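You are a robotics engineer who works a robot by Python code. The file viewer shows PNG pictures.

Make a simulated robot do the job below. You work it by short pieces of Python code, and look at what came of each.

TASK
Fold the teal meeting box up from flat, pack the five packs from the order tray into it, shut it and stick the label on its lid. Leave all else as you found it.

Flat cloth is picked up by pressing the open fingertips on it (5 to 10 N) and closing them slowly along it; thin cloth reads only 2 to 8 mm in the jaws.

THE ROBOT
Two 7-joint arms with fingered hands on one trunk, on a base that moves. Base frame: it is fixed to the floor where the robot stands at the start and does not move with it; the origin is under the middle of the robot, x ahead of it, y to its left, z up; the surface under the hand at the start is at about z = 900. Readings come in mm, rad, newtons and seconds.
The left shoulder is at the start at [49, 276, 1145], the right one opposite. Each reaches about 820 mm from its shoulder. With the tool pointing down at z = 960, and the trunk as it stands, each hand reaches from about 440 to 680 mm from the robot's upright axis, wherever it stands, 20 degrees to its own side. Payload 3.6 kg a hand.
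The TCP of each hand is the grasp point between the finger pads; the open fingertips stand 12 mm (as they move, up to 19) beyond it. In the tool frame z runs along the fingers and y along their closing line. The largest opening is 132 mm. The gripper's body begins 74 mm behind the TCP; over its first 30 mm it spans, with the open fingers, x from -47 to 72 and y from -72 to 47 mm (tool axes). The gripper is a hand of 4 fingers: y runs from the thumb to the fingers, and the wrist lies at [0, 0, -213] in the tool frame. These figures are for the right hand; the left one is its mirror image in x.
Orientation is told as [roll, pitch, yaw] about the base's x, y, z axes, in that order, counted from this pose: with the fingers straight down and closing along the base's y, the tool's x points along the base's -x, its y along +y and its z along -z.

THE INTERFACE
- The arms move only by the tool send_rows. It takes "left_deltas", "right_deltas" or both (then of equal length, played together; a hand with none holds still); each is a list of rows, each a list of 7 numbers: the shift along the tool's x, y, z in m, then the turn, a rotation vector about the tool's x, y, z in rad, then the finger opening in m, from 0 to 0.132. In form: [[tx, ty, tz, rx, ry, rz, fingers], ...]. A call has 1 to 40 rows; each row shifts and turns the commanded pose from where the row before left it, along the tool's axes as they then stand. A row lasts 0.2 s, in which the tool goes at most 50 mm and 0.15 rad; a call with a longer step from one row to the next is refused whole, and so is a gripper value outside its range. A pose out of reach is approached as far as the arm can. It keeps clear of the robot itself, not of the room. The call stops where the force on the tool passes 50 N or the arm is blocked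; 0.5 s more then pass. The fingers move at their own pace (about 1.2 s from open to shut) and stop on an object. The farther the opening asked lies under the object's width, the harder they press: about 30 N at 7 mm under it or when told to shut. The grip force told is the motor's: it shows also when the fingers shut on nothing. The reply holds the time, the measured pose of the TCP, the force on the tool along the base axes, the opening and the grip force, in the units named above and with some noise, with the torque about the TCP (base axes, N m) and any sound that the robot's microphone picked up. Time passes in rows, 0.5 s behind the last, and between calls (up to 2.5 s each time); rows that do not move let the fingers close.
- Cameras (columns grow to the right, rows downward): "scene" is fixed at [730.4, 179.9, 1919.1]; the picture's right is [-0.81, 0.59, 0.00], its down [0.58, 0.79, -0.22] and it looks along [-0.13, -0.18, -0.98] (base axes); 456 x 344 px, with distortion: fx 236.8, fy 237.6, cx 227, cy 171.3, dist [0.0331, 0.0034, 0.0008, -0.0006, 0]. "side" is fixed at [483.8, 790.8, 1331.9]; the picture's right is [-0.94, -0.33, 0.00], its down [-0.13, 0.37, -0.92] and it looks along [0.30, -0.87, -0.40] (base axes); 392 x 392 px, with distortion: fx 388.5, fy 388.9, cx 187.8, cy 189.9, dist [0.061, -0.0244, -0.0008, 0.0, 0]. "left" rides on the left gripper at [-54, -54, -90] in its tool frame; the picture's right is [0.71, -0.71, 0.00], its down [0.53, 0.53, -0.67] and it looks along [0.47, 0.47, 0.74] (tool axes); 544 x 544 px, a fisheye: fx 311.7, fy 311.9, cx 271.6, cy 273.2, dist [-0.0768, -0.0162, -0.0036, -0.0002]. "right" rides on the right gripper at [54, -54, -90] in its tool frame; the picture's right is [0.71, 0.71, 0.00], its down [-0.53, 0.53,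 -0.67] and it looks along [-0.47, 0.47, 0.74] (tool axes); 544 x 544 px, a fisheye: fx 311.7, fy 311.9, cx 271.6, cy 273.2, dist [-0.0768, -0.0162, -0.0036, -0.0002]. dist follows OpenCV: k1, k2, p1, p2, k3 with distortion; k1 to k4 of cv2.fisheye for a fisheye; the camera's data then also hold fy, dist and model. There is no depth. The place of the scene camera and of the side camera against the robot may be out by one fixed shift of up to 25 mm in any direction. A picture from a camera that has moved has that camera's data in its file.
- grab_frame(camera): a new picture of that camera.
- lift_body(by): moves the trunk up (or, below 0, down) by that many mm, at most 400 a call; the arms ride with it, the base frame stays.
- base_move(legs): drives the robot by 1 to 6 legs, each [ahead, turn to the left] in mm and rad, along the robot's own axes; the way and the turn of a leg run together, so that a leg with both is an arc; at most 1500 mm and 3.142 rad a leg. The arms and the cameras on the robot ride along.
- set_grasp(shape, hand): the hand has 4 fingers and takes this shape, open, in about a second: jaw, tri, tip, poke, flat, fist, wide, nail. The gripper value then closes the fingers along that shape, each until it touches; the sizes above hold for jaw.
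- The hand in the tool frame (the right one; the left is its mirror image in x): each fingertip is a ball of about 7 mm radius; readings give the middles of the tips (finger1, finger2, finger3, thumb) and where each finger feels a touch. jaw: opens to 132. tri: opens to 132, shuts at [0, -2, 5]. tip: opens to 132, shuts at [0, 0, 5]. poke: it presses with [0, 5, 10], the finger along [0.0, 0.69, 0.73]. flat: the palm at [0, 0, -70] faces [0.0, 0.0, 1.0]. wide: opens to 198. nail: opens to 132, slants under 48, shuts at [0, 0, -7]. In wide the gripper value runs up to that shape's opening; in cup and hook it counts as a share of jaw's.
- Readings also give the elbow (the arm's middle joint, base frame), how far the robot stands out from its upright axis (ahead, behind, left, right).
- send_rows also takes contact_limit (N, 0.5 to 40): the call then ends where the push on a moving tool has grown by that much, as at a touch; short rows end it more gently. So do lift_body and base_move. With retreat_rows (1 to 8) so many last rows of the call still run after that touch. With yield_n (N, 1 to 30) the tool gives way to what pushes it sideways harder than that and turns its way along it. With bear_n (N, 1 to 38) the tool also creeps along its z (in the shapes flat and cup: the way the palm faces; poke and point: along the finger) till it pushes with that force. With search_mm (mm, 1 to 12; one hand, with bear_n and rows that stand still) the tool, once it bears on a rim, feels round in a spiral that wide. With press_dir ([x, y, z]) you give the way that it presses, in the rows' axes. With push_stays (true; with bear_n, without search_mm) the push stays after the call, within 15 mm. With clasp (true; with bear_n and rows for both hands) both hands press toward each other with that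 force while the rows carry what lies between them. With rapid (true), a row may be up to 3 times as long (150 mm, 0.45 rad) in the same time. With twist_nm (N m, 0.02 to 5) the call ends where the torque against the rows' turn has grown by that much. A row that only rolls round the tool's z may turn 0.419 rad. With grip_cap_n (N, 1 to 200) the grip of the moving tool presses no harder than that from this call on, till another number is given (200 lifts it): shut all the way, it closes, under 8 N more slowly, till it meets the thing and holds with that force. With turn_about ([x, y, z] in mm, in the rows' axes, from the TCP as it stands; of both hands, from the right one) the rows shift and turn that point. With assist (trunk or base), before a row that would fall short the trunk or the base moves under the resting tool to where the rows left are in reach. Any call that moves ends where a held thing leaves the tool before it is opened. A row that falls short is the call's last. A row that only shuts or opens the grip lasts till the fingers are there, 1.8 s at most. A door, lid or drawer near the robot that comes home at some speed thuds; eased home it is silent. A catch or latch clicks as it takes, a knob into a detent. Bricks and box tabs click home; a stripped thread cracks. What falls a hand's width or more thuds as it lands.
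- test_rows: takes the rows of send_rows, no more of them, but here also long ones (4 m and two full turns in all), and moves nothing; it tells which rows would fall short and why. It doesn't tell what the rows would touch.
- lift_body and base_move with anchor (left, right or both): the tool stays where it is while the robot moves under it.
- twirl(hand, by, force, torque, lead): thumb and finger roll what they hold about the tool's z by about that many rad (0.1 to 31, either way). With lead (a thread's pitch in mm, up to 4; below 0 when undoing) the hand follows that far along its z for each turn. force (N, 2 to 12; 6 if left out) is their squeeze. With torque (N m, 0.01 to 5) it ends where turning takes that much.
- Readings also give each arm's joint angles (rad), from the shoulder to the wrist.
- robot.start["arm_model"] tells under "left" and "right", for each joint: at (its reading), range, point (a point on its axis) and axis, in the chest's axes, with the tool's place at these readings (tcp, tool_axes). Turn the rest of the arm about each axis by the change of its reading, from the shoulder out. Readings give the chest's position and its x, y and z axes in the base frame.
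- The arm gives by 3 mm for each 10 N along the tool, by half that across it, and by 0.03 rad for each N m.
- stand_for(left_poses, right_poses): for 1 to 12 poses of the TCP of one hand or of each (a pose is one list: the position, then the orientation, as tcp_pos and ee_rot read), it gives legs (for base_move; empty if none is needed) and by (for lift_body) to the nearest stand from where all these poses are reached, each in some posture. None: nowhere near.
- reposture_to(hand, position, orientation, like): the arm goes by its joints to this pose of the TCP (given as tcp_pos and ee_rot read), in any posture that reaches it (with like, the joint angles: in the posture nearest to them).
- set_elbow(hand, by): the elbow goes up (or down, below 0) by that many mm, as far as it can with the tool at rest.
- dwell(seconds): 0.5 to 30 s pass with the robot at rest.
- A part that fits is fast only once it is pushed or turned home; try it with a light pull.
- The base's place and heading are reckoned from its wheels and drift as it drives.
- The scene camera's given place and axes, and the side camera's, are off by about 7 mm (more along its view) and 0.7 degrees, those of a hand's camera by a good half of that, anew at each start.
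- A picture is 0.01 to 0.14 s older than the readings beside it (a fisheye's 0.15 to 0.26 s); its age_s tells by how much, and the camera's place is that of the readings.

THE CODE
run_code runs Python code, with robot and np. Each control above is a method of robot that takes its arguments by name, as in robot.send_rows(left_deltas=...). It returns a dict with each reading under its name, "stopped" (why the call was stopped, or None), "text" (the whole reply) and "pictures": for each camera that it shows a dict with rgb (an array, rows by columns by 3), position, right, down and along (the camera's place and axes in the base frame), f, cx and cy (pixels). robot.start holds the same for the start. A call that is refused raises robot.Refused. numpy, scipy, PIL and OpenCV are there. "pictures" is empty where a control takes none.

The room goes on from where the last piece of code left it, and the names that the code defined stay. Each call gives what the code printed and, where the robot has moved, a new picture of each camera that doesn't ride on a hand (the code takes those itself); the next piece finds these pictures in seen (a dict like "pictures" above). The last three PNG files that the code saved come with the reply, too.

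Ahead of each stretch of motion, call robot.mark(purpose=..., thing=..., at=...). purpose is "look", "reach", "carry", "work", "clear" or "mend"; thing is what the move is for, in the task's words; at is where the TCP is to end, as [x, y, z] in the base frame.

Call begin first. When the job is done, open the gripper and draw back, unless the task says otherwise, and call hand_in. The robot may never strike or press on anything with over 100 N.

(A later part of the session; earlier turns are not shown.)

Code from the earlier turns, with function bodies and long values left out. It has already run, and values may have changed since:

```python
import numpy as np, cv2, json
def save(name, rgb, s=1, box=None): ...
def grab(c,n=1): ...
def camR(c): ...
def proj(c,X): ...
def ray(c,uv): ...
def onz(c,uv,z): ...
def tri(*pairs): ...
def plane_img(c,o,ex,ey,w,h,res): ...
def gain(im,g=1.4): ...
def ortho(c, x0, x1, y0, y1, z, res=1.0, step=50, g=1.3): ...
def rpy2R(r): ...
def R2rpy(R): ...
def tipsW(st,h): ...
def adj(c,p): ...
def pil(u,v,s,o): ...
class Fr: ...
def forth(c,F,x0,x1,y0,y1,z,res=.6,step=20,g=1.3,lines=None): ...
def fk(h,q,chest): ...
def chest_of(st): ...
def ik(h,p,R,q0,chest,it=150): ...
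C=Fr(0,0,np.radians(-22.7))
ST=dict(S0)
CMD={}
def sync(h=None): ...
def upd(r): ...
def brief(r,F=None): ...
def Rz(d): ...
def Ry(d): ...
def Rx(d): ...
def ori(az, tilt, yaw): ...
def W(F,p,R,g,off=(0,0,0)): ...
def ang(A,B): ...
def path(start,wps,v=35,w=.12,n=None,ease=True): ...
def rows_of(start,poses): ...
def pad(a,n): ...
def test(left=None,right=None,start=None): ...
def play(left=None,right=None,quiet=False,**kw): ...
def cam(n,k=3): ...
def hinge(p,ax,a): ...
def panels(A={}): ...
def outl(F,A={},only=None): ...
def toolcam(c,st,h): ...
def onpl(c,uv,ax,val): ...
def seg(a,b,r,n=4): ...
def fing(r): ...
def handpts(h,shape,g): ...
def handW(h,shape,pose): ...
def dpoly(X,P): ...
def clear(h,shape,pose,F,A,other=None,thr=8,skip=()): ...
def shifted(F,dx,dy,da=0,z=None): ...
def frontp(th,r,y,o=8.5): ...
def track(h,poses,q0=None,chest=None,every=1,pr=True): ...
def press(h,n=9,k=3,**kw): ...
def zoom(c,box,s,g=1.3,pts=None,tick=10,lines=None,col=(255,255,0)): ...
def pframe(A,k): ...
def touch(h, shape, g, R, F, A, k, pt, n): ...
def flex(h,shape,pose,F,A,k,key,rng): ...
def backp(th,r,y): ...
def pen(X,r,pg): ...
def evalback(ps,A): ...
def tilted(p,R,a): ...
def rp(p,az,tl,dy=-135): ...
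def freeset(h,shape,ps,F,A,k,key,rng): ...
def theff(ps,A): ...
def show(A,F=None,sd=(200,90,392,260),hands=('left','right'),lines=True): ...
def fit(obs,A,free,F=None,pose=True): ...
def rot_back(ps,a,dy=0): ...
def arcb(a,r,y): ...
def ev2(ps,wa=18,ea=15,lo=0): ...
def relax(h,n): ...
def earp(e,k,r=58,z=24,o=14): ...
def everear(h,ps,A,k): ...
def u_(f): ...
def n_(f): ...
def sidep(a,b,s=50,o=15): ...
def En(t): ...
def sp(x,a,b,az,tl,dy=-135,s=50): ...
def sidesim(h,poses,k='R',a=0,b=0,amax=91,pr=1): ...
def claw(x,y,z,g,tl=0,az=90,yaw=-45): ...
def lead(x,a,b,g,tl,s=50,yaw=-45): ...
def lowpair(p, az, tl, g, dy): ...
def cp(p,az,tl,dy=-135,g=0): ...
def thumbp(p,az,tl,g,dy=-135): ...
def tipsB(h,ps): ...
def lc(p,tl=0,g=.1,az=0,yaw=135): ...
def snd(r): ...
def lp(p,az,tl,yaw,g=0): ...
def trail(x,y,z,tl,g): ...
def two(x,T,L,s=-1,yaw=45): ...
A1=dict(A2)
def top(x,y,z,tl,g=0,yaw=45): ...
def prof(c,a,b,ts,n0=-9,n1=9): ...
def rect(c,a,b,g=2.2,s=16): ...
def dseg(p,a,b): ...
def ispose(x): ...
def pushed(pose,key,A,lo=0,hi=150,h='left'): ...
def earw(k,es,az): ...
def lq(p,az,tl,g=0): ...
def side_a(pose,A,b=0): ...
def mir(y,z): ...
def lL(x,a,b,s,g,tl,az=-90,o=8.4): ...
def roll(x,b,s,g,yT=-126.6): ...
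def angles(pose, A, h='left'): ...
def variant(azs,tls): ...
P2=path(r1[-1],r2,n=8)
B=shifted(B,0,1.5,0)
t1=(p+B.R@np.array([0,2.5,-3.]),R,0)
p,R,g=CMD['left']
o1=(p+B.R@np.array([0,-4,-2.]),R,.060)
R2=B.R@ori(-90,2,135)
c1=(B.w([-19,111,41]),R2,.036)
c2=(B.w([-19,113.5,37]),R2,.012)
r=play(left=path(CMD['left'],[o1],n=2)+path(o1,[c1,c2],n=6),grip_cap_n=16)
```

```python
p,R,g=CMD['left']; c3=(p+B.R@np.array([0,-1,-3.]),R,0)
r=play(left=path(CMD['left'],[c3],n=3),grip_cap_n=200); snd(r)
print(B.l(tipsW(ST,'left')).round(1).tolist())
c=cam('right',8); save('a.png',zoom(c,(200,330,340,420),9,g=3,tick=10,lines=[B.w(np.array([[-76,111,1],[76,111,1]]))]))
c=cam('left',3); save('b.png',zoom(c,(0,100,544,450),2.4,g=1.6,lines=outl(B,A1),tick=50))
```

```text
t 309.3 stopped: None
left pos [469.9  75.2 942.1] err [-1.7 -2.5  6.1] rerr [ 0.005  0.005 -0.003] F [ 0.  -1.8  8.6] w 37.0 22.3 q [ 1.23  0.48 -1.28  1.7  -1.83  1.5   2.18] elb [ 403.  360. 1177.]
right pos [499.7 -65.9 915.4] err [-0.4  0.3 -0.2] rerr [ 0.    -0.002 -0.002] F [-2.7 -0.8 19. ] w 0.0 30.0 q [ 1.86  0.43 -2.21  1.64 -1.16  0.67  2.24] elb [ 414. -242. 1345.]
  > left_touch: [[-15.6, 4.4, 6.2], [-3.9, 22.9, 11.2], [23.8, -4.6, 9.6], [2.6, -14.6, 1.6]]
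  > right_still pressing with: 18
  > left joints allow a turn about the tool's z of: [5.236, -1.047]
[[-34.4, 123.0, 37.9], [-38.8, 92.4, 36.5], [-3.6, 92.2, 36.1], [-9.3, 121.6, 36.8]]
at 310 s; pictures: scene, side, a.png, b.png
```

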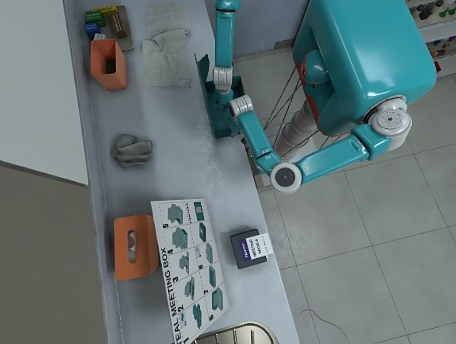

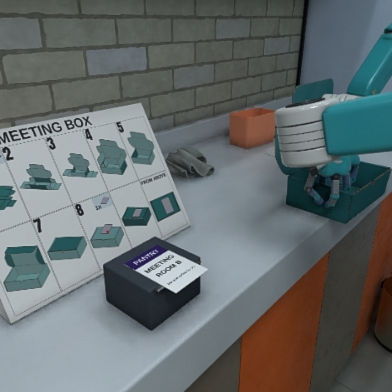

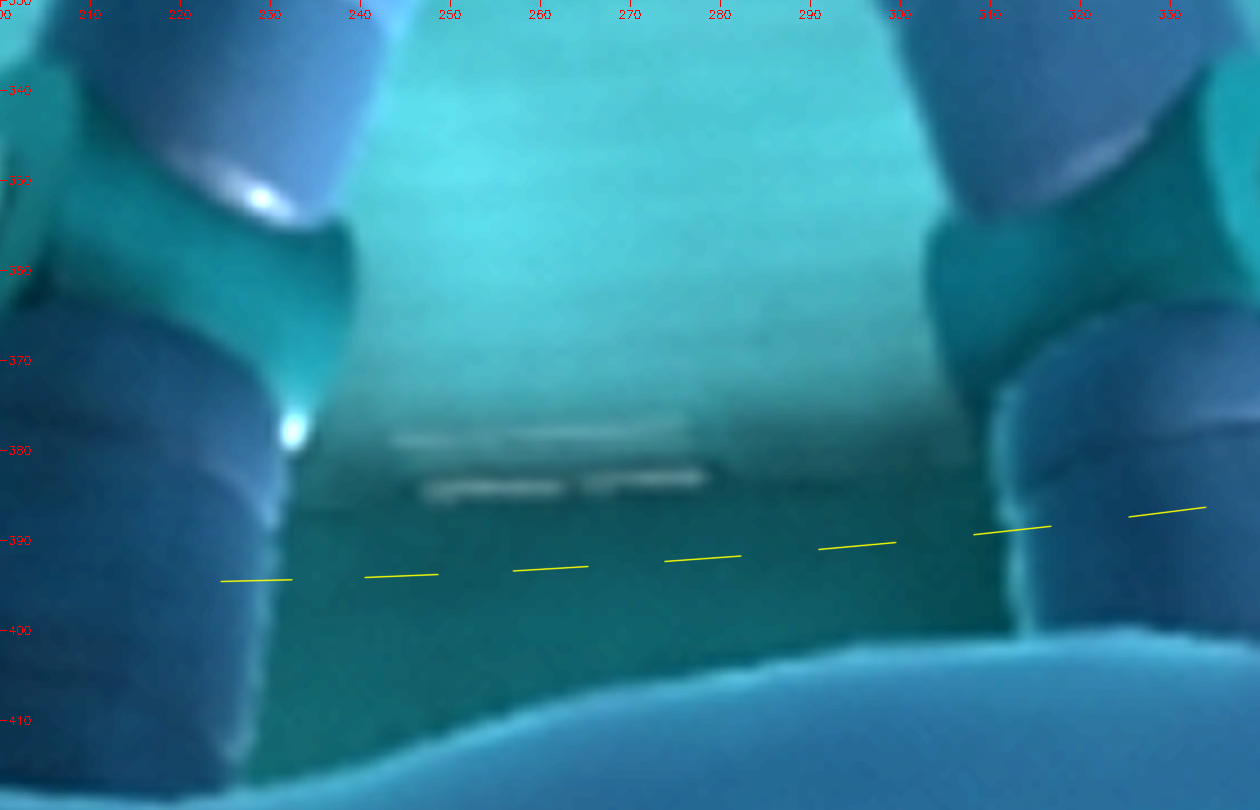

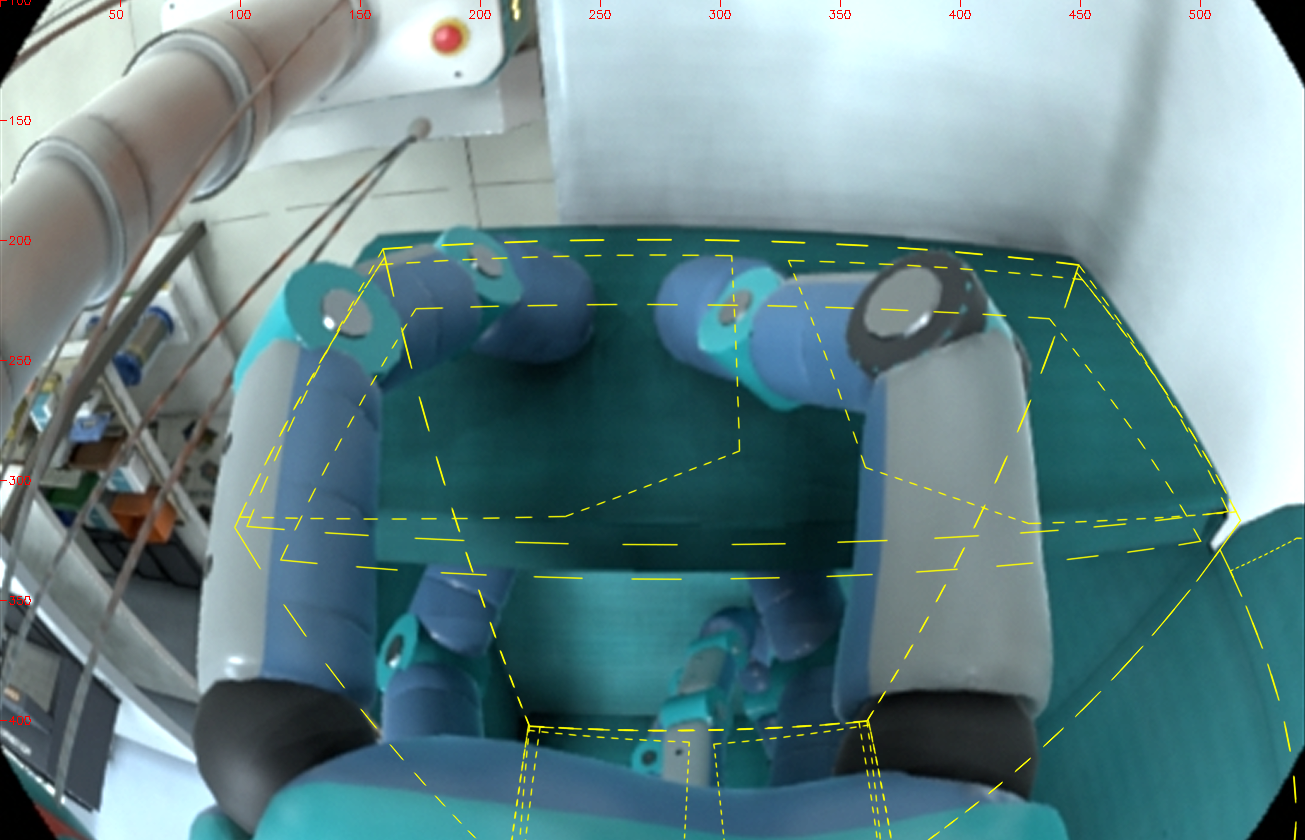

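```python
c=cam('right',8); save('a.png',zoom(c,(200,330,340,420),9,g=3,tick=10,lines=[B.w(np.array([[-76,111,1],[76,111,1]]))]))
g_=robot.grab_frame('left'); print([k for k in g_.keys()][:12]); 
if 'left_fingertips' in g_: upd(g_); print(B.l(tipsW(ST,'left')).round(1).tolist(), ST['left_grip_width'],ST['left_contact_force'])
c=cam('left',3); save('b.png',zoom(c,(0,100,544,450),2.4,g=1.6,lines=outl(B,A1),tick=50))
```

```text
Traceback (most recent call last):
  File "code167", line 3, in <module>
    g_=robot.grab_frame('left'); print([k for k in g_.keys()][:12]);
TypeError: Robot.__getattr__.<locals>.call() takes 0 positional arguments but 1 was given
at 310 s; pictures: a.png
```

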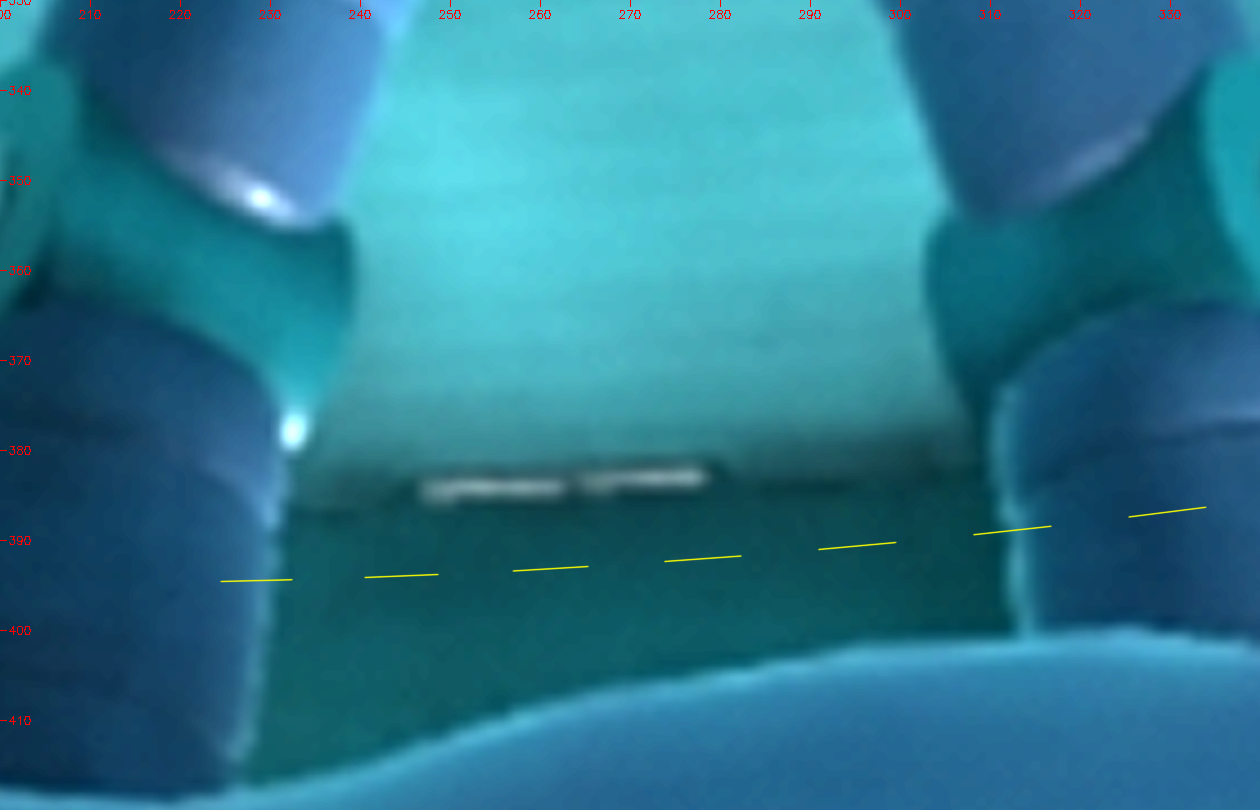

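```python
p,R,g=CMD['left']; c4=(p+B.R@np.array([0,1,5.5]),R,0)
r=play(left=path(CMD['left'],[c4],n=3)+[c4]); snd(r)
print(B.l(tipsW(ST,'left')).round(1).tolist())
c=cam('right',2); c=cam('right',8); save('a.png',zoom(c,(200,330,340,420),9,g=3,tick=10,lines=[B.w(np.array([[-76,111,1],[76,111,1]]))]))
c=cam('left',3); save('b.png',zoom(c,(0,100,544,450),2.4,g=1.6,lines=outl(B,A1),tick=50))
```

```text
t 310.9 stopped: None
left pos [470.3  78.  942.1] err [-1.3 -0.7  0.6] rerr [ 0.012  0.01  -0.005] F [ 0.3 -3.  -4.6] w 28.4 30.4 q [ 1.24  0.48 -1.28  1.7  -1.83  1.5   2.18] elb [ 407.  364. 1178.]
right pos [499.8 -65.7 915.4] err [-0.4  0.4 -0.2] rerr [0.001 0.001 0.002] F [-1.2 -1.3 16.7] w 0.0 29.8 q [ 1.87  0.43 -2.21  1.64 -1.16  0.67  2.24] elb [ 414. -238. 1347.]
  > left_touch: [[-11.6, 3.0, 7.7], [-3.4, 8.7, 5.0], [8.6, -2.7, 4.7], [2.3, -9.3, 1.0]]
  > right_still pressing with: 18
  > left joints allow a turn about the tool's z of: [5.236, -1.047]
[[-29.7, 122.0, 38.2], [-28.1, 104.4, 40.4], [-11.6, 103.9, 40.4], [-11.4, 121.0, 39.2]]
at 311 s; pictures: scene, side, a.png, b.png
```

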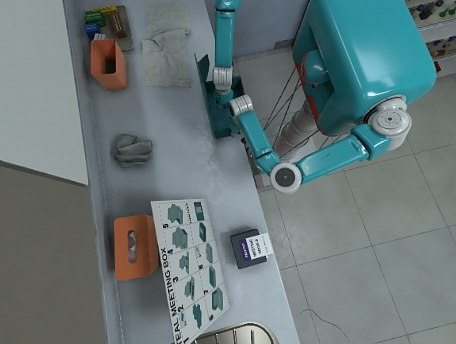

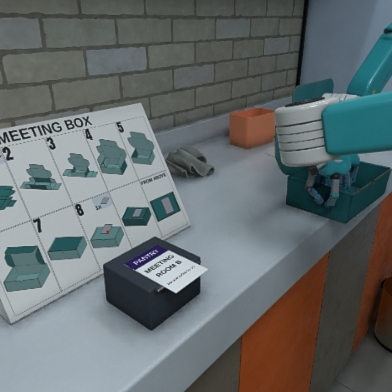

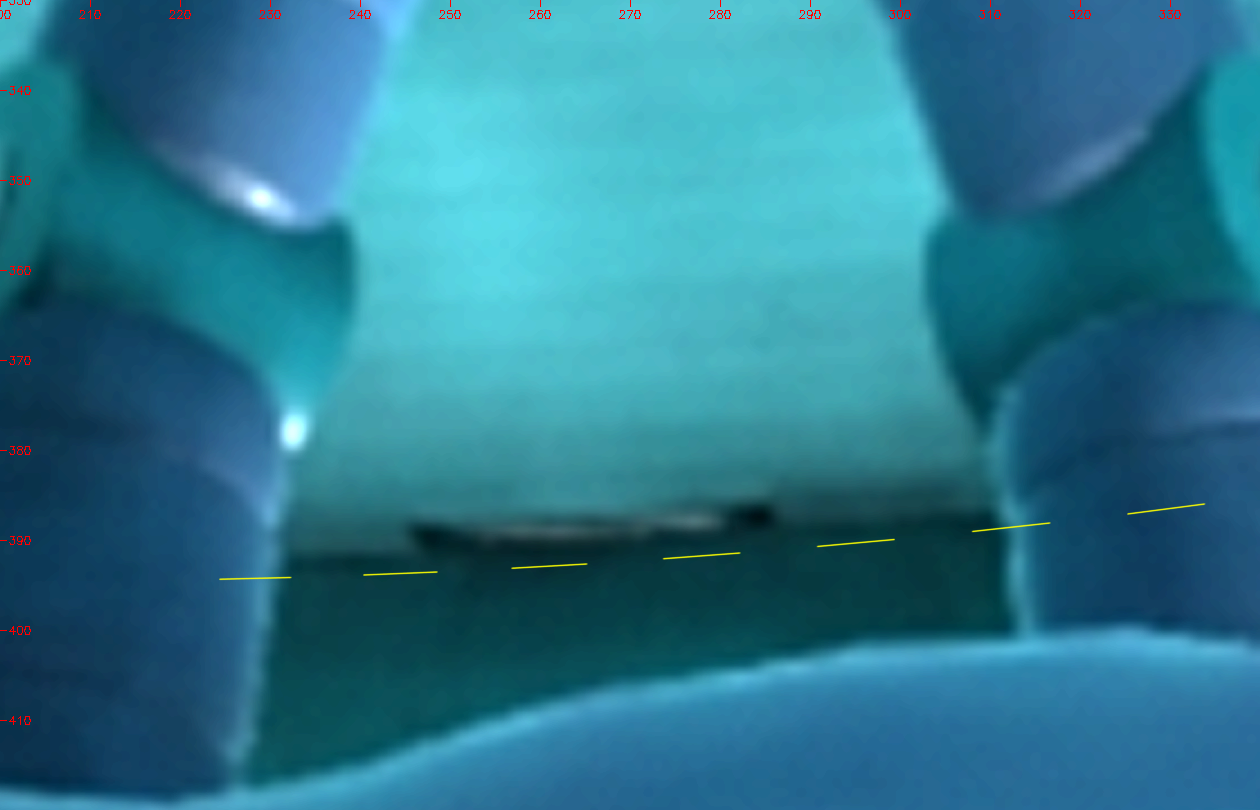

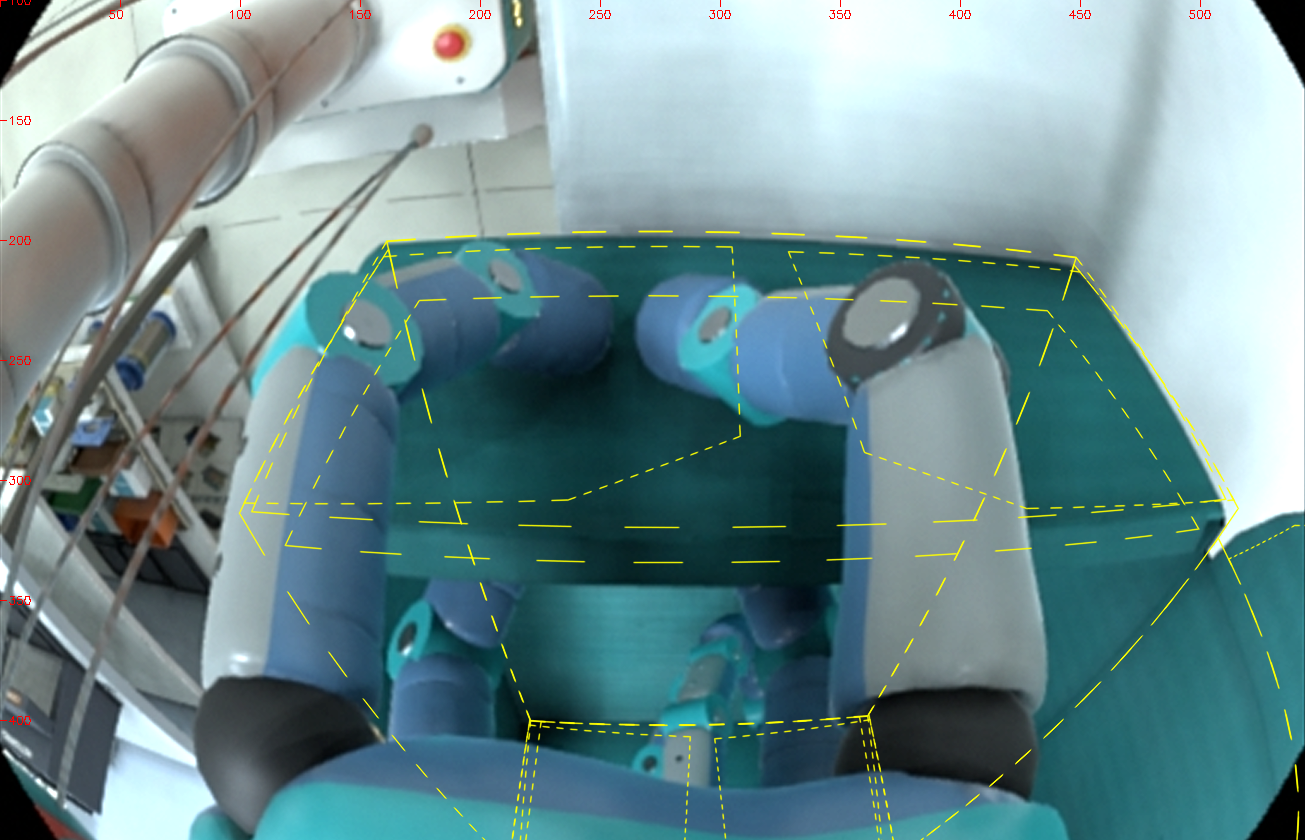

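```python
B=shifted(B,0,-1.5,0); A1.update(inL=179,efL=90,ebL=90)
LP=(np.array(ST['left_tcp_pos'],float),CMD['left'][1],.012)
pm=np.array(ST['right_tcp_pos'],float); Rr=rpy2R(ST['right_ee_rot'])
for x,az,yaw in((32,85,10),(32,80,5),(30,85,20),(34,80,15),(36,76,5)):
    f=lp((x,99,12.5),az,44,yaw); m=lp((x-6,35,20),az,24,(35+yaw)/2)
    print(x,az,yaw,clear('right','jaw',f,B,A1,other=('left','jaw',LP),thr=14,skip=('floor','inL','outL','ebL','efL')),clear('right','jaw',m,B,A1,other=('left','jaw',LP),thr=14,skip=('floor',)))
f=lp((32,97,12.5),80,44,8); m=lp((26,35,20),82,24,22)
P=path((pm,Rr,0),[(pm+[0,0,5],Rr,0),m,f],v=25); test(right=P); track('right',P,every=3)
```

```text
32 85 10 {'back': (10, 'body'), 'lid': (10, 'body'), 'counter': (3, 'tip3'), 'hand': (5, 'f1', 'f2')} {'counter': (12, 'tip3'), 'hand': (35, 'f1', 'f2')}
32 80 5 {'counter': (3, 'tip3'), 'hand': (4, 'f1', 'f2')} {'counter': (13, 'tip3'), 'hand': (34, 'f1', 'f2')}
30 85 20 {'back': (12, 'body'), 'lid': (12, 'body'), 'counter': (3, 'tip3'), 'hand': (0, 'f1', 'f2')} {'inR': (12, 'cam'), 'counter': (13, 'tip3'), 'hand': (35, 'f1', 'f2')}
34 80 15 {'back': (13, 'body'), 'lid': (13, 'body'), 'counter': (3, 'tip3'), 'hand': (1, 'f1', 'f2')} {'inR': (14, 'cam'), 'counter': (13, 'tip3'), 'hand': (35, 'f1', 'f2')}
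36 76 5 {'back': (14, 'f2'), 'counter': (3, 'tip3'), 'hand': (5, 'f1', 'f2')} {'counter': (13, 'tip3'), 'hand': (34, 'f1', 'f2')}
TEST 9 every row is in reach
right fingertips at the last pose, as now bent (base frame): [[498.0, -145.0, 906.0], [504.0, -142.0, 909.0], [508.0, -148.0, 907.0], [503.0, -150.0, 904.0]]
0 [501. -62. 923.] [ 1.84  0.46 -2.17  1.64 -1.19  0.69  2.26] marg 0.40 j3 err 0 0.00 sw 451 elb [ 412. -252. 1344.]
3 [511. -17. 926.] [ 1.72  0.56 -2.04  1.67 -1.32  0.5   2.43] marg 0.53 j3 err 0 0.00 sw 446 elb [ 415. -291. 1315.]
6 [519.  33. 923.] [ 1.6   0.56 -1.98  1.64 -1.43  0.23  2.64] marg 0.36 j7 err 0 0.00 sw 452 elb [ 417. -301. 1278.]
8 [521.  56. 918.] [ 1.61  0.49 -2.08  1.61 -1.36  0.01  2.7 ] marg 0.30 j7 err 0 0.00 sw 459 elb [ 419. -282. 1275.]
at 311 s; pictures: scene, side
```

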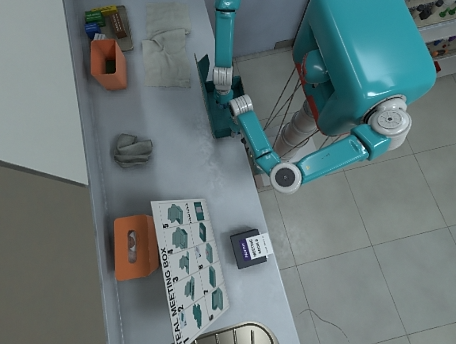

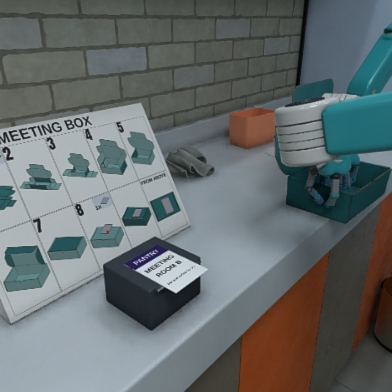

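```python
LO=(LP[0]+B.R@np.array([-8,2,0.]),LP[1],.034)
res=[]
for x in(36,40,44):
  for az in(68,74,80,86):
    for dy in(-100,-90,-80,-70):
      for tl in(41,45):
        f=lp((x,100,12.5),az,tl,az+dy); o=clear('right','jaw',f,B,A1,other=('left','jaw',LP),thr=25,skip=('floor','inL','outL','ebL','efL')); o.pop('counter',0)
        o2=clear('right','jaw',f,B,A1,other=('left','jaw',LO),thr=25,skip=tuple(panels(A1).keys())).get('hand',(99,))
        res.append((min([v[0] for v in o.values()]+[o2[0]]),x,az,dy,tl,o,o2))
for q in sorted(res,key=lambda q:-q[0])[:8]: print(q)
```

```text
(10, 36, 80, -90, 45, {'front': (15, 'cam'), 'back': (11, 'f2'), 'lid': (11, 'body'), 'hand': (14, 'body', 'f2')}, (10, 'f0', 'tip2'))
(10, 36, 80, -80, 45, {'front': (25, 'cam'), 'back': (12, 'f2'), 'lid': (12, 'f2'), 'hand': (10, 'f1', 'f2')}, (10, 'f1', 'f2'))
(10, 40, 74, -80, 45, {'front': (17, 'cam'), 'back': (10, 'f2'), 'lid': (14, 'f2'), 'hand': (11, 'body', 'f2')}, (11, 'body', 'f2'))
(9, 36, 80, -80, 41, {'back': (11, 'f2'), 'lid': (11, 'f2'), 'hand': (9, 'body', 'f2')}, (9, 'body', 'f2'))
(9, 40, 74, -90, 45, {'front': (9, 'cam'), 'back': (11, 'f2'), 'lid': (15, 'f2'), 'hand': (12, 'body', 'f2')}, (9, 'f0', 'f2'))
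(8, 36, 74, -80, 45, {'front': (13, 'cam'), 'back': (14, 'f2'), 'lid': (18, 'f2'), 'hand': (8, 'f1', 'f2')}, (8, 'f1', 'f2'))
(8, 36, 80, -90, 41, {'front': (16, 'cam'), 'back': (11, 'f2'), 'lid': (11, 'f2'), 'hand': (9, 'body', 'f2')}, (8, 'f0', 'f2'))
(8, 40, 80, -80, 45, {'back': (8, 'f2'), 'lid': (8, 'f2'), 'hand': (14, 'f1', 'f2')}, (14, 'f1', 'f2'))
at 311 s; pictures: none, as the robot has not moved
```

```python
relax('right',15)
f0=lp((37,93,13),79,45,-5); f1=lp((37,101.5,12.5),79,45,-5); m=lp((27,35,20),82,25,16)
P=path(CMD['right'],[(pm+[0,0,5],Rr,0),m,f0],v=26)+path(f0,[f1],n=4)
t=test(right=P); track('right',P,every=4)
print([clear('right','jaw',p,B,A1,other=('left','jaw',LP),thr=8,skip=('floor','inL','outL','ebL','efL')) for p in P[2:]])
if 'every row' in t['text']:
    p,R,g=CMD['left']; PLh=path(CMD['left'],[(p+B.R@np.array([0,-1.5,-2.5]),R,0)],n=2)
    robot.mark(purpose='work',thing='foot of the left inner panel',at=[float(x) for x in f1[0]])
    r=play(right=P,left=PLh); snd(r)
    print(B.l(tipsW(ST,'right')).round(1).tolist(),B.l(tipsW(ST,'left')).round(1).tolist())
    show(A1)
```

```text
TEST 15 every row is in reach
right fingertips at the last pose, as now bent (base frame): [[505.0, -143.0, 915.0], [512.0, -142.0, 918.0], [515.0, -147.0, 915.0], [508.0, -149.0, 911.0]]
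0 [500. -66. 919.] [ 1.84  0.45 -2.17  1.64 -1.2   0.71  2.25] marg 0.39 j3 err 0 0.00 sw 453 elb [ 413. -248. 1342.]
4 [512. -17. 926.] [ 1.7   0.57 -2.01  1.67 -1.34  0.5   2.52] marg 0.48 j7 err 0 0.00 sw 446 elb [ 415. -297. 1310.]
8 [523.  35. 922.] [ 1.57  0.57 -1.97  1.64 -1.45  0.19  2.84] marg 0.16 j7 err 0 0.00 sw 453 elb [ 416. -306. 1271.]
12 [526.  56. 918.] [ 1.6   0.49 -2.08  1.6  -1.02 -0.01  2.58] marg 0.42 j7 err 0 0.00 sw 461 elb [ 419. -283. 1273.]
14 [526.  60. 918.] [ 1.6   0.48 -2.07  1.59 -0.83 -0.01  2.4 ] marg 0.49 j3 err 0 0.00 sw 462 elb [ 420. -280. 1272.]
[{}, {}, {}, {}, {'hand': (26, 'f1', 'f2')}, {'hand': (20, 'f1', 'f2')}, {'counter': (7, 'tip3'), 'hand': (16, 'f1', 'f2')}, {'counter': (4, 'tip3'), 'hand': (15, 'f1', 'f2')}, {'counter': (3, 'tip3'), 'hand': (15, 'f1', 'f2')}, {'counter': (3, 'tip3'), 'hand': (14, 'f1', 'f2')}, {'counter': (3, 'tip3'), 'hand': (13, 'f1', 'f2')}, {'counter': (3, 'tip3'), 'hand': (13, 'f1', 'f2')}, {'counter': (3, 'tip3'), 'hand': (12, 'body', 'f2')}]
t 314.1 stopped: None
left pos [472.4  78.  941.8] err [0.8 0.8 2.8] rerr [0.015 0.012 0.004] F [-1.   2.6  2.2] w 28.3 30.5 q [ 1.24  0.48 -1.28  1.69 -1.83  1.51  2.18] elb [ 405.  361. 1177.]
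right pos [525.9  56.8 917.4] err [-0.4 -3.1 -0.6] rerr [-0.003  0.003 -0.01 ] F [-0.1 -3.5  0.1] w 0.0 29.3 q [ 1.64  0.48 -2.11  1.61 -1.01 -0.04  2.61] elb [ 421. -277. 1281.]
  > left_touch: [[-10.9, 2.4, 5.3], [-3.1, 9.7, 5.0], [9.2, -3.1, 3.7], [1.9, -10.1, 1.0]]
  > right_touch: [-, [0.9, 23.1, -2.1], -, -]
  > left joints allow a turn about the tool's z of: [5.236, -1.047]
  > right joints allow a turn about the tool's z of: [3.84, -6.283]
[[31.9, 98.6, 13.1], [36.9, 102.5, 14.9], [42.2, 98.3, 11.9], [37.0, 94.3, 8.2]] [[-26.5, 123.8, 38.2], [-26.0, 105.9, 40.1], [-9.5, 105.5, 40.1], [-9.4, 122.6, 38.9]]
at 314 s; pictures: scene, side, a.png, b.png, c.png
```

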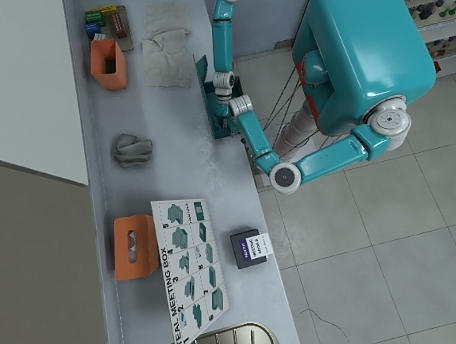

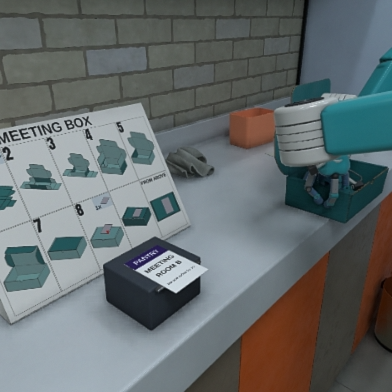

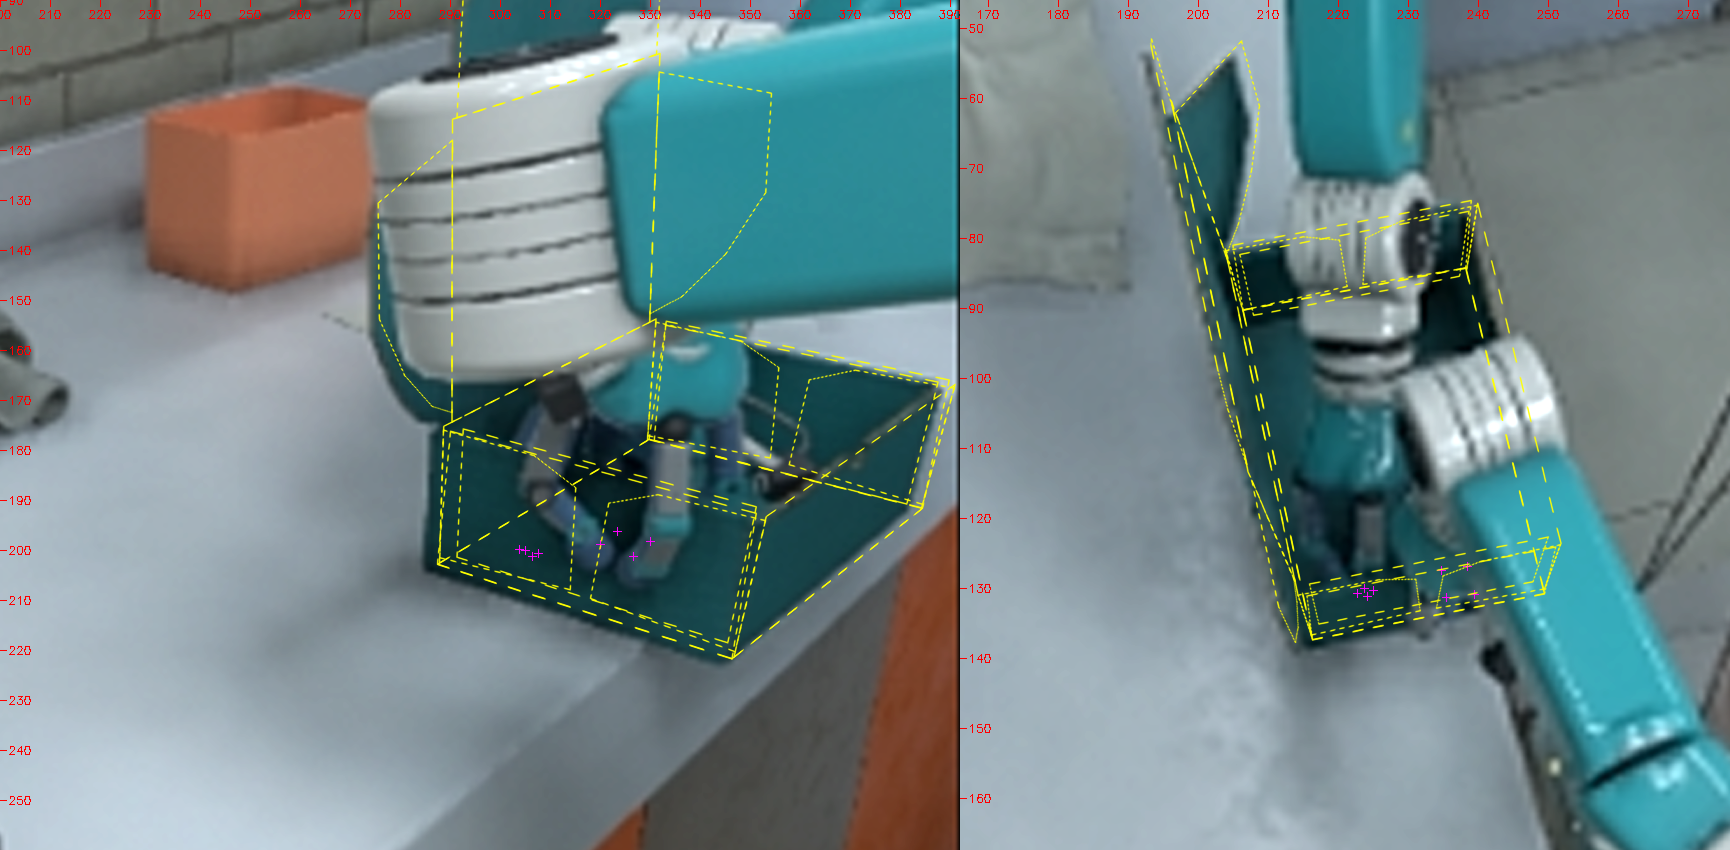

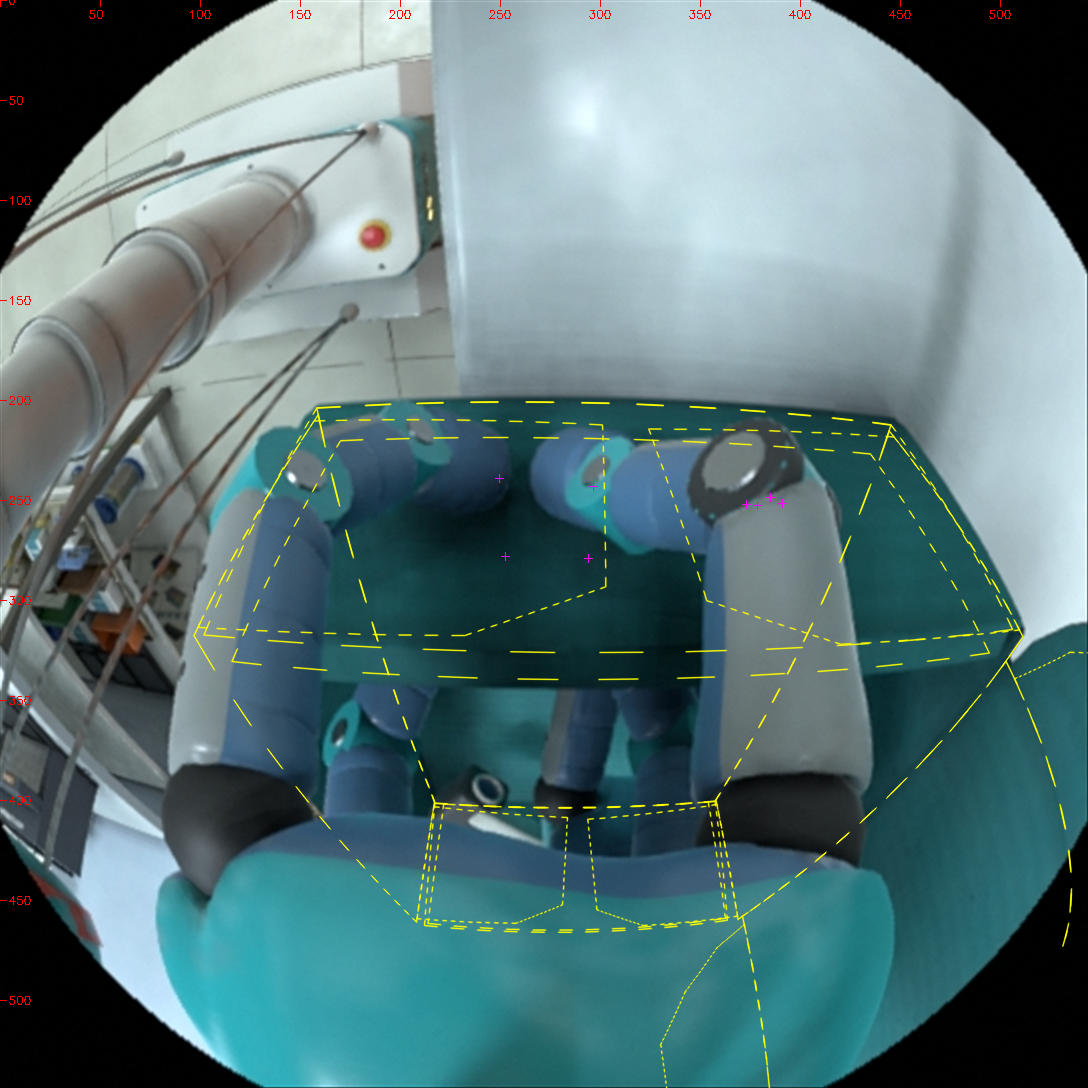

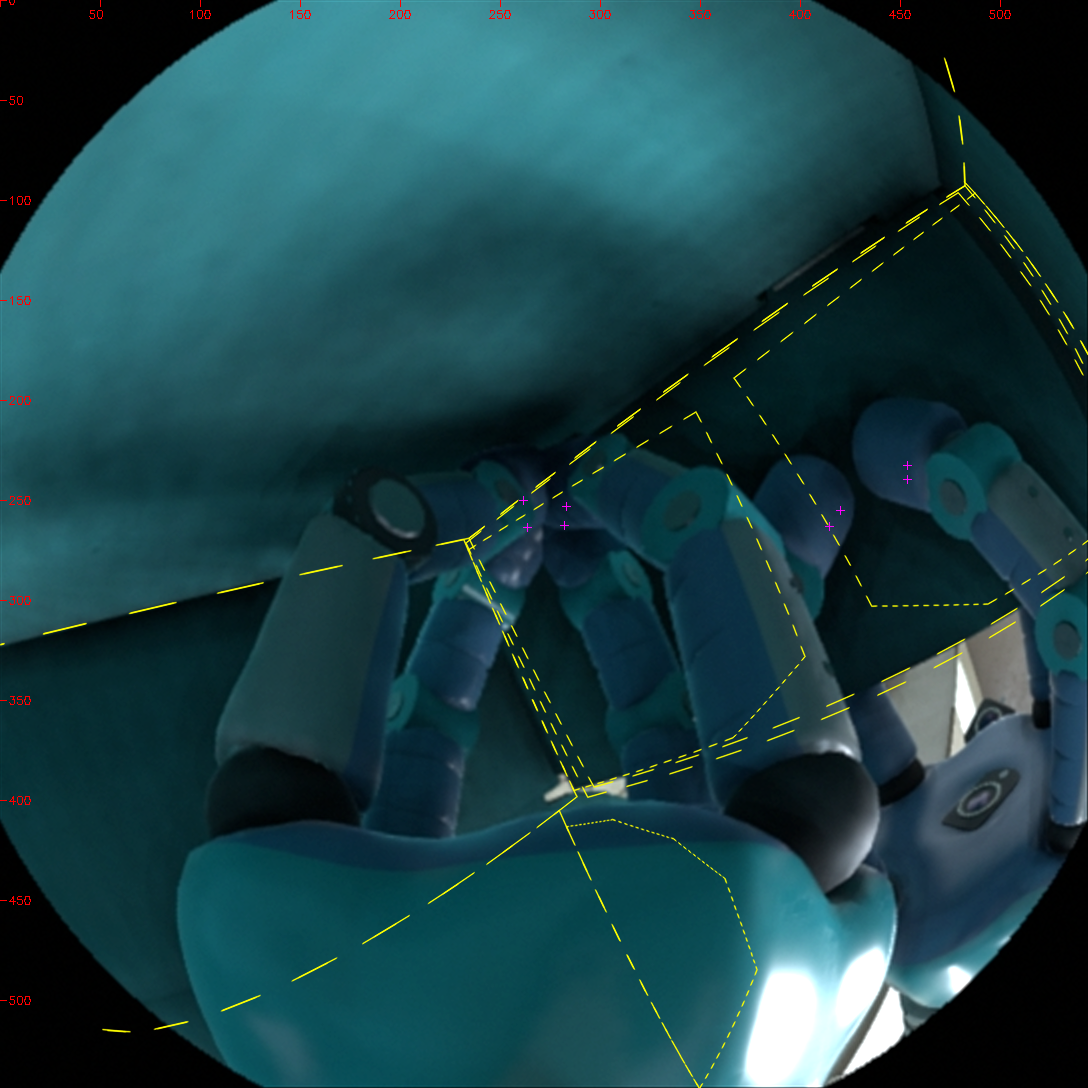

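```python
f2=lp((37,105,12),79,45,-5)
r=play(right=path(CMD['right'],[f2],n=2),quiet=True); snd(r); print(r['stopped'],C.R.T@np.array(ST['right_contact_force']))
r=press('right',18,k=4); snd(r)
T=B.l(tipsW(ST,'left')); print('left tips',T.round(1).tolist()); yc=T[:,1].mean(); print('wall centre',yc)
c=cam('right',6); save('a.png',zoom(c,(360,80,490,170),10,g=5,tick=10))
sync('left'); p0=CMD['left']; RR=(np.array(ST['right_tcp_pos'],float),CMD['right'][1],0)
offL=np.array([-2.9,-2.2,4.6])
def topL(x,y,z,tl): 
    Rn=B.R@ori(-90,tl,135); return (B.w([x,y,z])-Rn@offL,Rn,0)
w1=(B.w([-26,yc+1,B.l(p0[0])[2]+1]),p0[1],.034)
w2=lp((-20,yc+2,90),-90,10,135,.034)
w3=topL(4,yc+1.5,94,21); w4=topL(8,yc+1.2,89,21)
PR=path(p0,[w1],n=2)+[w1]+path(w1,[w2,w3,w4],v=20)
Bq=shifted(B,3,yc-114.5,0)
for k,ps in enumerate(PR): print(k,tipsB('left',ps)[[0,1]].tolist(),round(ps[2],3),clear('left','jaw',ps,Bq,A1,other=('right','jaw',RR)))
test(left=PR)
```

```text
None [-0.521 -7.047  2.3  ]
t 315.8 stopped: None
left pos [471.9  79.  941.3] err [0.3 1.8 2.3] rerr [0.018 0.007 0.011] F [2.8 5.3 0.3] w 28.8 29.3 q [ 1.23  0.48 -1.28  1.69 -1.83  1.51  2.18] elb [ 402.  364. 1178.]
right pos [526.6  59.4 914.6] err [ 0.2 -3.9 -2.9] rerr [ 0.006 -0.003 -0.01 ] F [-4.2 -9.6 19.2] w 0.0 29.9 q [ 1.61  0.47 -2.1   1.59 -1.01 -0.04  2.59] elb [ 420. -276. 1274.]
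  > left_mean force: [3.47, 4.14, 1.93]
  > left_touch: [[-11.7, 3.1, 6.4], [-2.1, 10.4, 5.1], [9.1, -2.4, 2.8], [1.8, -10.5, 0.5]]
  > right_mean force: [-4.74, -6.36, 10.76]
  > right_still pressing with: 18
  > right_touch: [-, [1.7, 23.0, -2.1], -, -]
  > right joints allow a turn about the tool's z of: [3.84, -6.283]
left tips [[-27.1, 124.7, 37.7], [-26.5, 106.8, 39.5], [-11.4, 107.2, 39.2], [-10.0, 123.6, 38.5]]
wall centre 115.58852008512432
0 [[-33.0, 127.0, 35.0], [-33.0, 105.0, 35.0]] 0.017 {'efL': (1, 'f0'), 'outL': (-1, 'f0'), 'inL': (-2, 'f2'), 'hand': (13, 'f2', 'f1')}
1 [[-43.0, 133.0, 35.0], [-43.0, 99.0, 36.0]] 0.034 {'efL': (8, 'f0'), 'outL': (6, 'f0'), 'inL': (3, 'f2'), 'hand': (9, 'f2', 'f1')}
2 [[-43.0, 133.0, 35.0], [-43.0, 99.0, 36.0]] 0.034 {'efL': (8, 'f0'), 'outL': (6, 'f0'), 'inL': (3, 'f2'), 'hand': (9, 'f2', 'f1')}
3 [[-43.0, 133.0, 43.0], [-43.0, 99.0, 44.0]] 0.034 {'efL': (8, 'f0'), 'outL': (6, 'f0'), 'inL': (3, 'f2'), 'hand': (9, 'f2', 'body')}
4 [[-42.0, 133.0, 60.0], [-42.0, 100.0, 61.0]] 0.034 {'outL': (6, 'tip0'), 'inL': (4, 'f2'), 'hand': (8, 'f2', 'body')}
5 [[-41.0, 134.0, 76.0], [-41.0, 100.0, 79.0]] 0.034 {'outL': (7, 'tip0'), 'inL': (5, 'tip2'), 'hand': (17, 'f2', 'body')}
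6 [[-36.0, 134.0, 87.0], [-36.0, 101.0, 94.0]] 0.034 {'hand': (24, 'tip2', 'body')}
7 [[-21.0, 127.0, 90.0], [-21.0, 105.0, 96.0]] 0.017 {'hand': (27, 'tip2', 'body')}
8 [[0.0, 118.0, 93.0], [0.0, 109.0, 96.0]] 0.0 {'hand': (26, 'tip2', 'f1')}
9 [[4.0, 118.0, 88.0], [4.0, 109.0, 92.0]] 0.0 {'outL': (7, 'tip0'), 'inL': (8, 'tip3'), 'hand': (22, 'tip2', 'f1')}
TEST 10 every row is in reach
left fingertips at the last pose, as now bent (base frame): [[483.0, -111.0, 993.0], [477.0, -125.0, 1000.0], [492.0, -132.0, 1000.0], [499.0, -119.0, 993.0]]
at 316 s; pictures: scene, side, a.png
```

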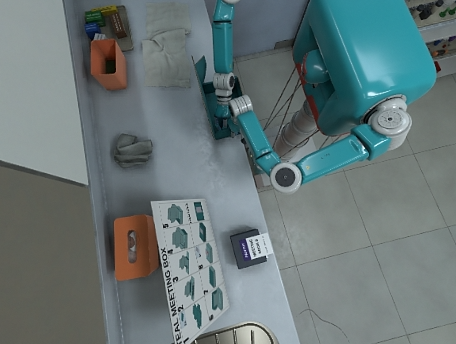

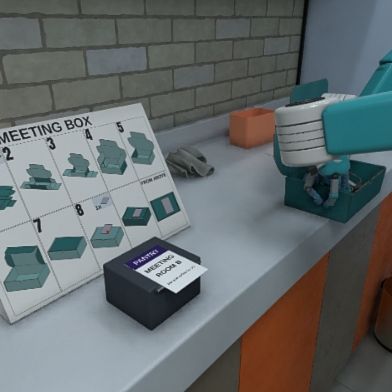

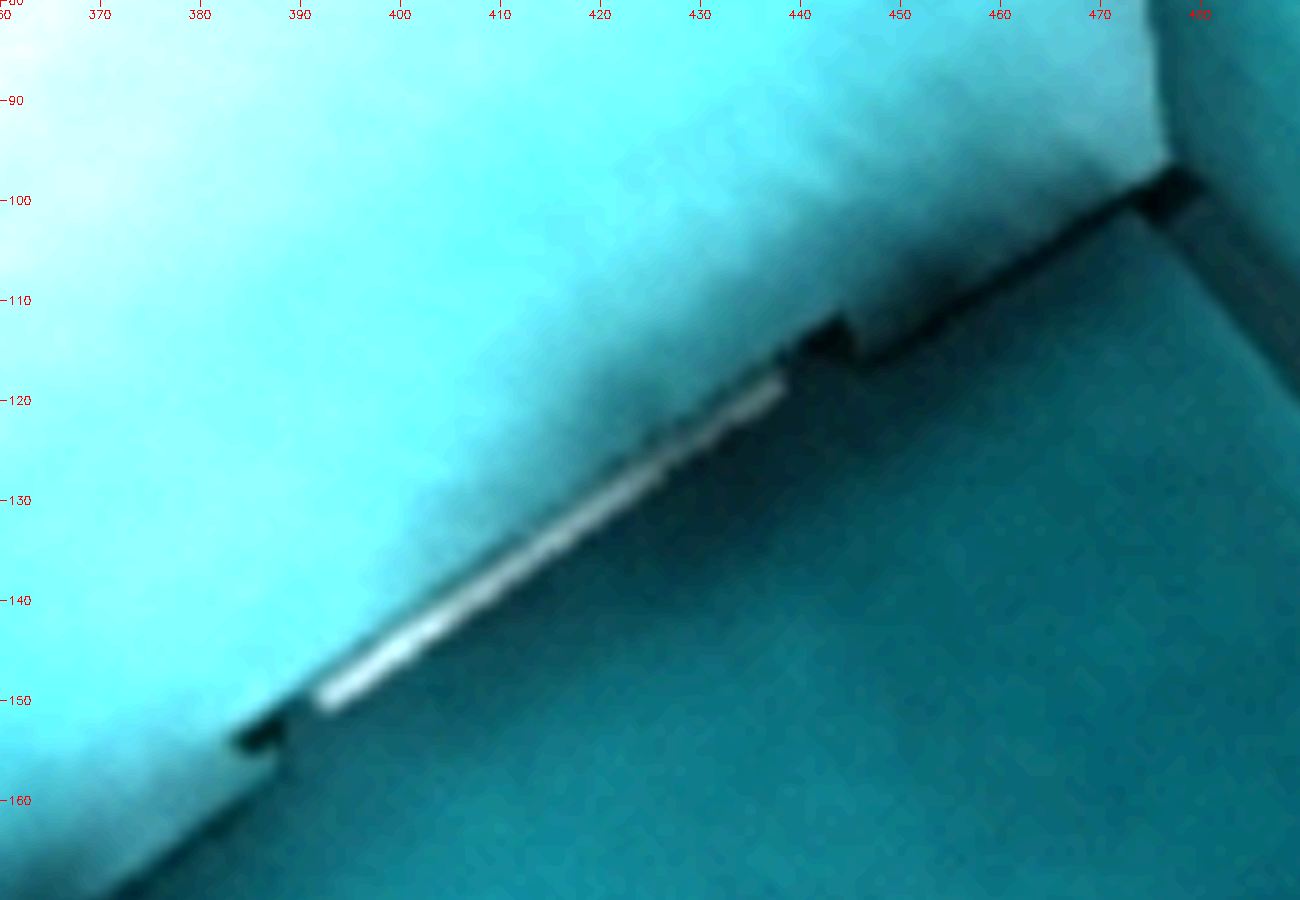

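```python
robot.mark(purpose='reach',thing='top of the left double wall',at=[float(x) for x in w4[0]])
r=play(left=PR[:3],quiet=True); snd(r); print(r['stopped'])
if not r['stopped']:
    r=play(left=PR[3:]+[w4,w4]); snd(r)
print(B.l(tipsW(ST,'left')).round(1).tolist(),B.l(tipsW(ST,'right')).round(1).tolist())
c=cam('right',6); save('a.png',zoom(c,(360,80,490,170),10,g=5,tick=10))
c=cam('left',3); save('b.png',zoom(c,(90,80,490,320),3,g=1.8,tick=20,lines=outl(Bq,A1),pts=tipsW(ST,'left')))
```

```text
None
t 319.0 stopped: None
left pos [498.4  75.4 997. ] err [-0.7 -2.5  0.4] rerr [-0.003 -0.001 -0.013] F [-0.4 -0.3 -0.2] w 20.0 0.1 q [ 1.15  0.65 -1.07  1.76 -1.71  1.32  1.99] elb [ 387.  419. 1177.]
right pos [526.6  59.9 914.7] err [-0.   0.5  0.1] rerr [-0.    -0.003  0.   ] F [-1.4 -5.1 18.1] w 0.0 29.8 q [ 1.62  0.47 -2.1   1.59 -1.   -0.04  2.59] elb [ 420. -275. 1275.]
  > left_mean force: [-0.18, -0.18, 0.14]
  > right_mean force: [-4.0, -4.47, 17.22]
  > right_still pressing with: 18
  > right_touch: [-, [0.5, 22.3, -2.3], -, -]
  > left joints allow a turn about the tool's z of: [4.887, -1.047]
[[-4.7, 122.9, 87.3], [2.6, 105.7, 91.7], [12.0, 107.4, 91.9], [23.3, 124.9, 86.0]] [[32.4, 101.8, 10.4], [37.4, 105.7, 12.3], [42.8, 101.6, 9.3], [37.2, 97.4, 7.6]]
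at 320 s; pictures: scene, side, a.png, b.png
```

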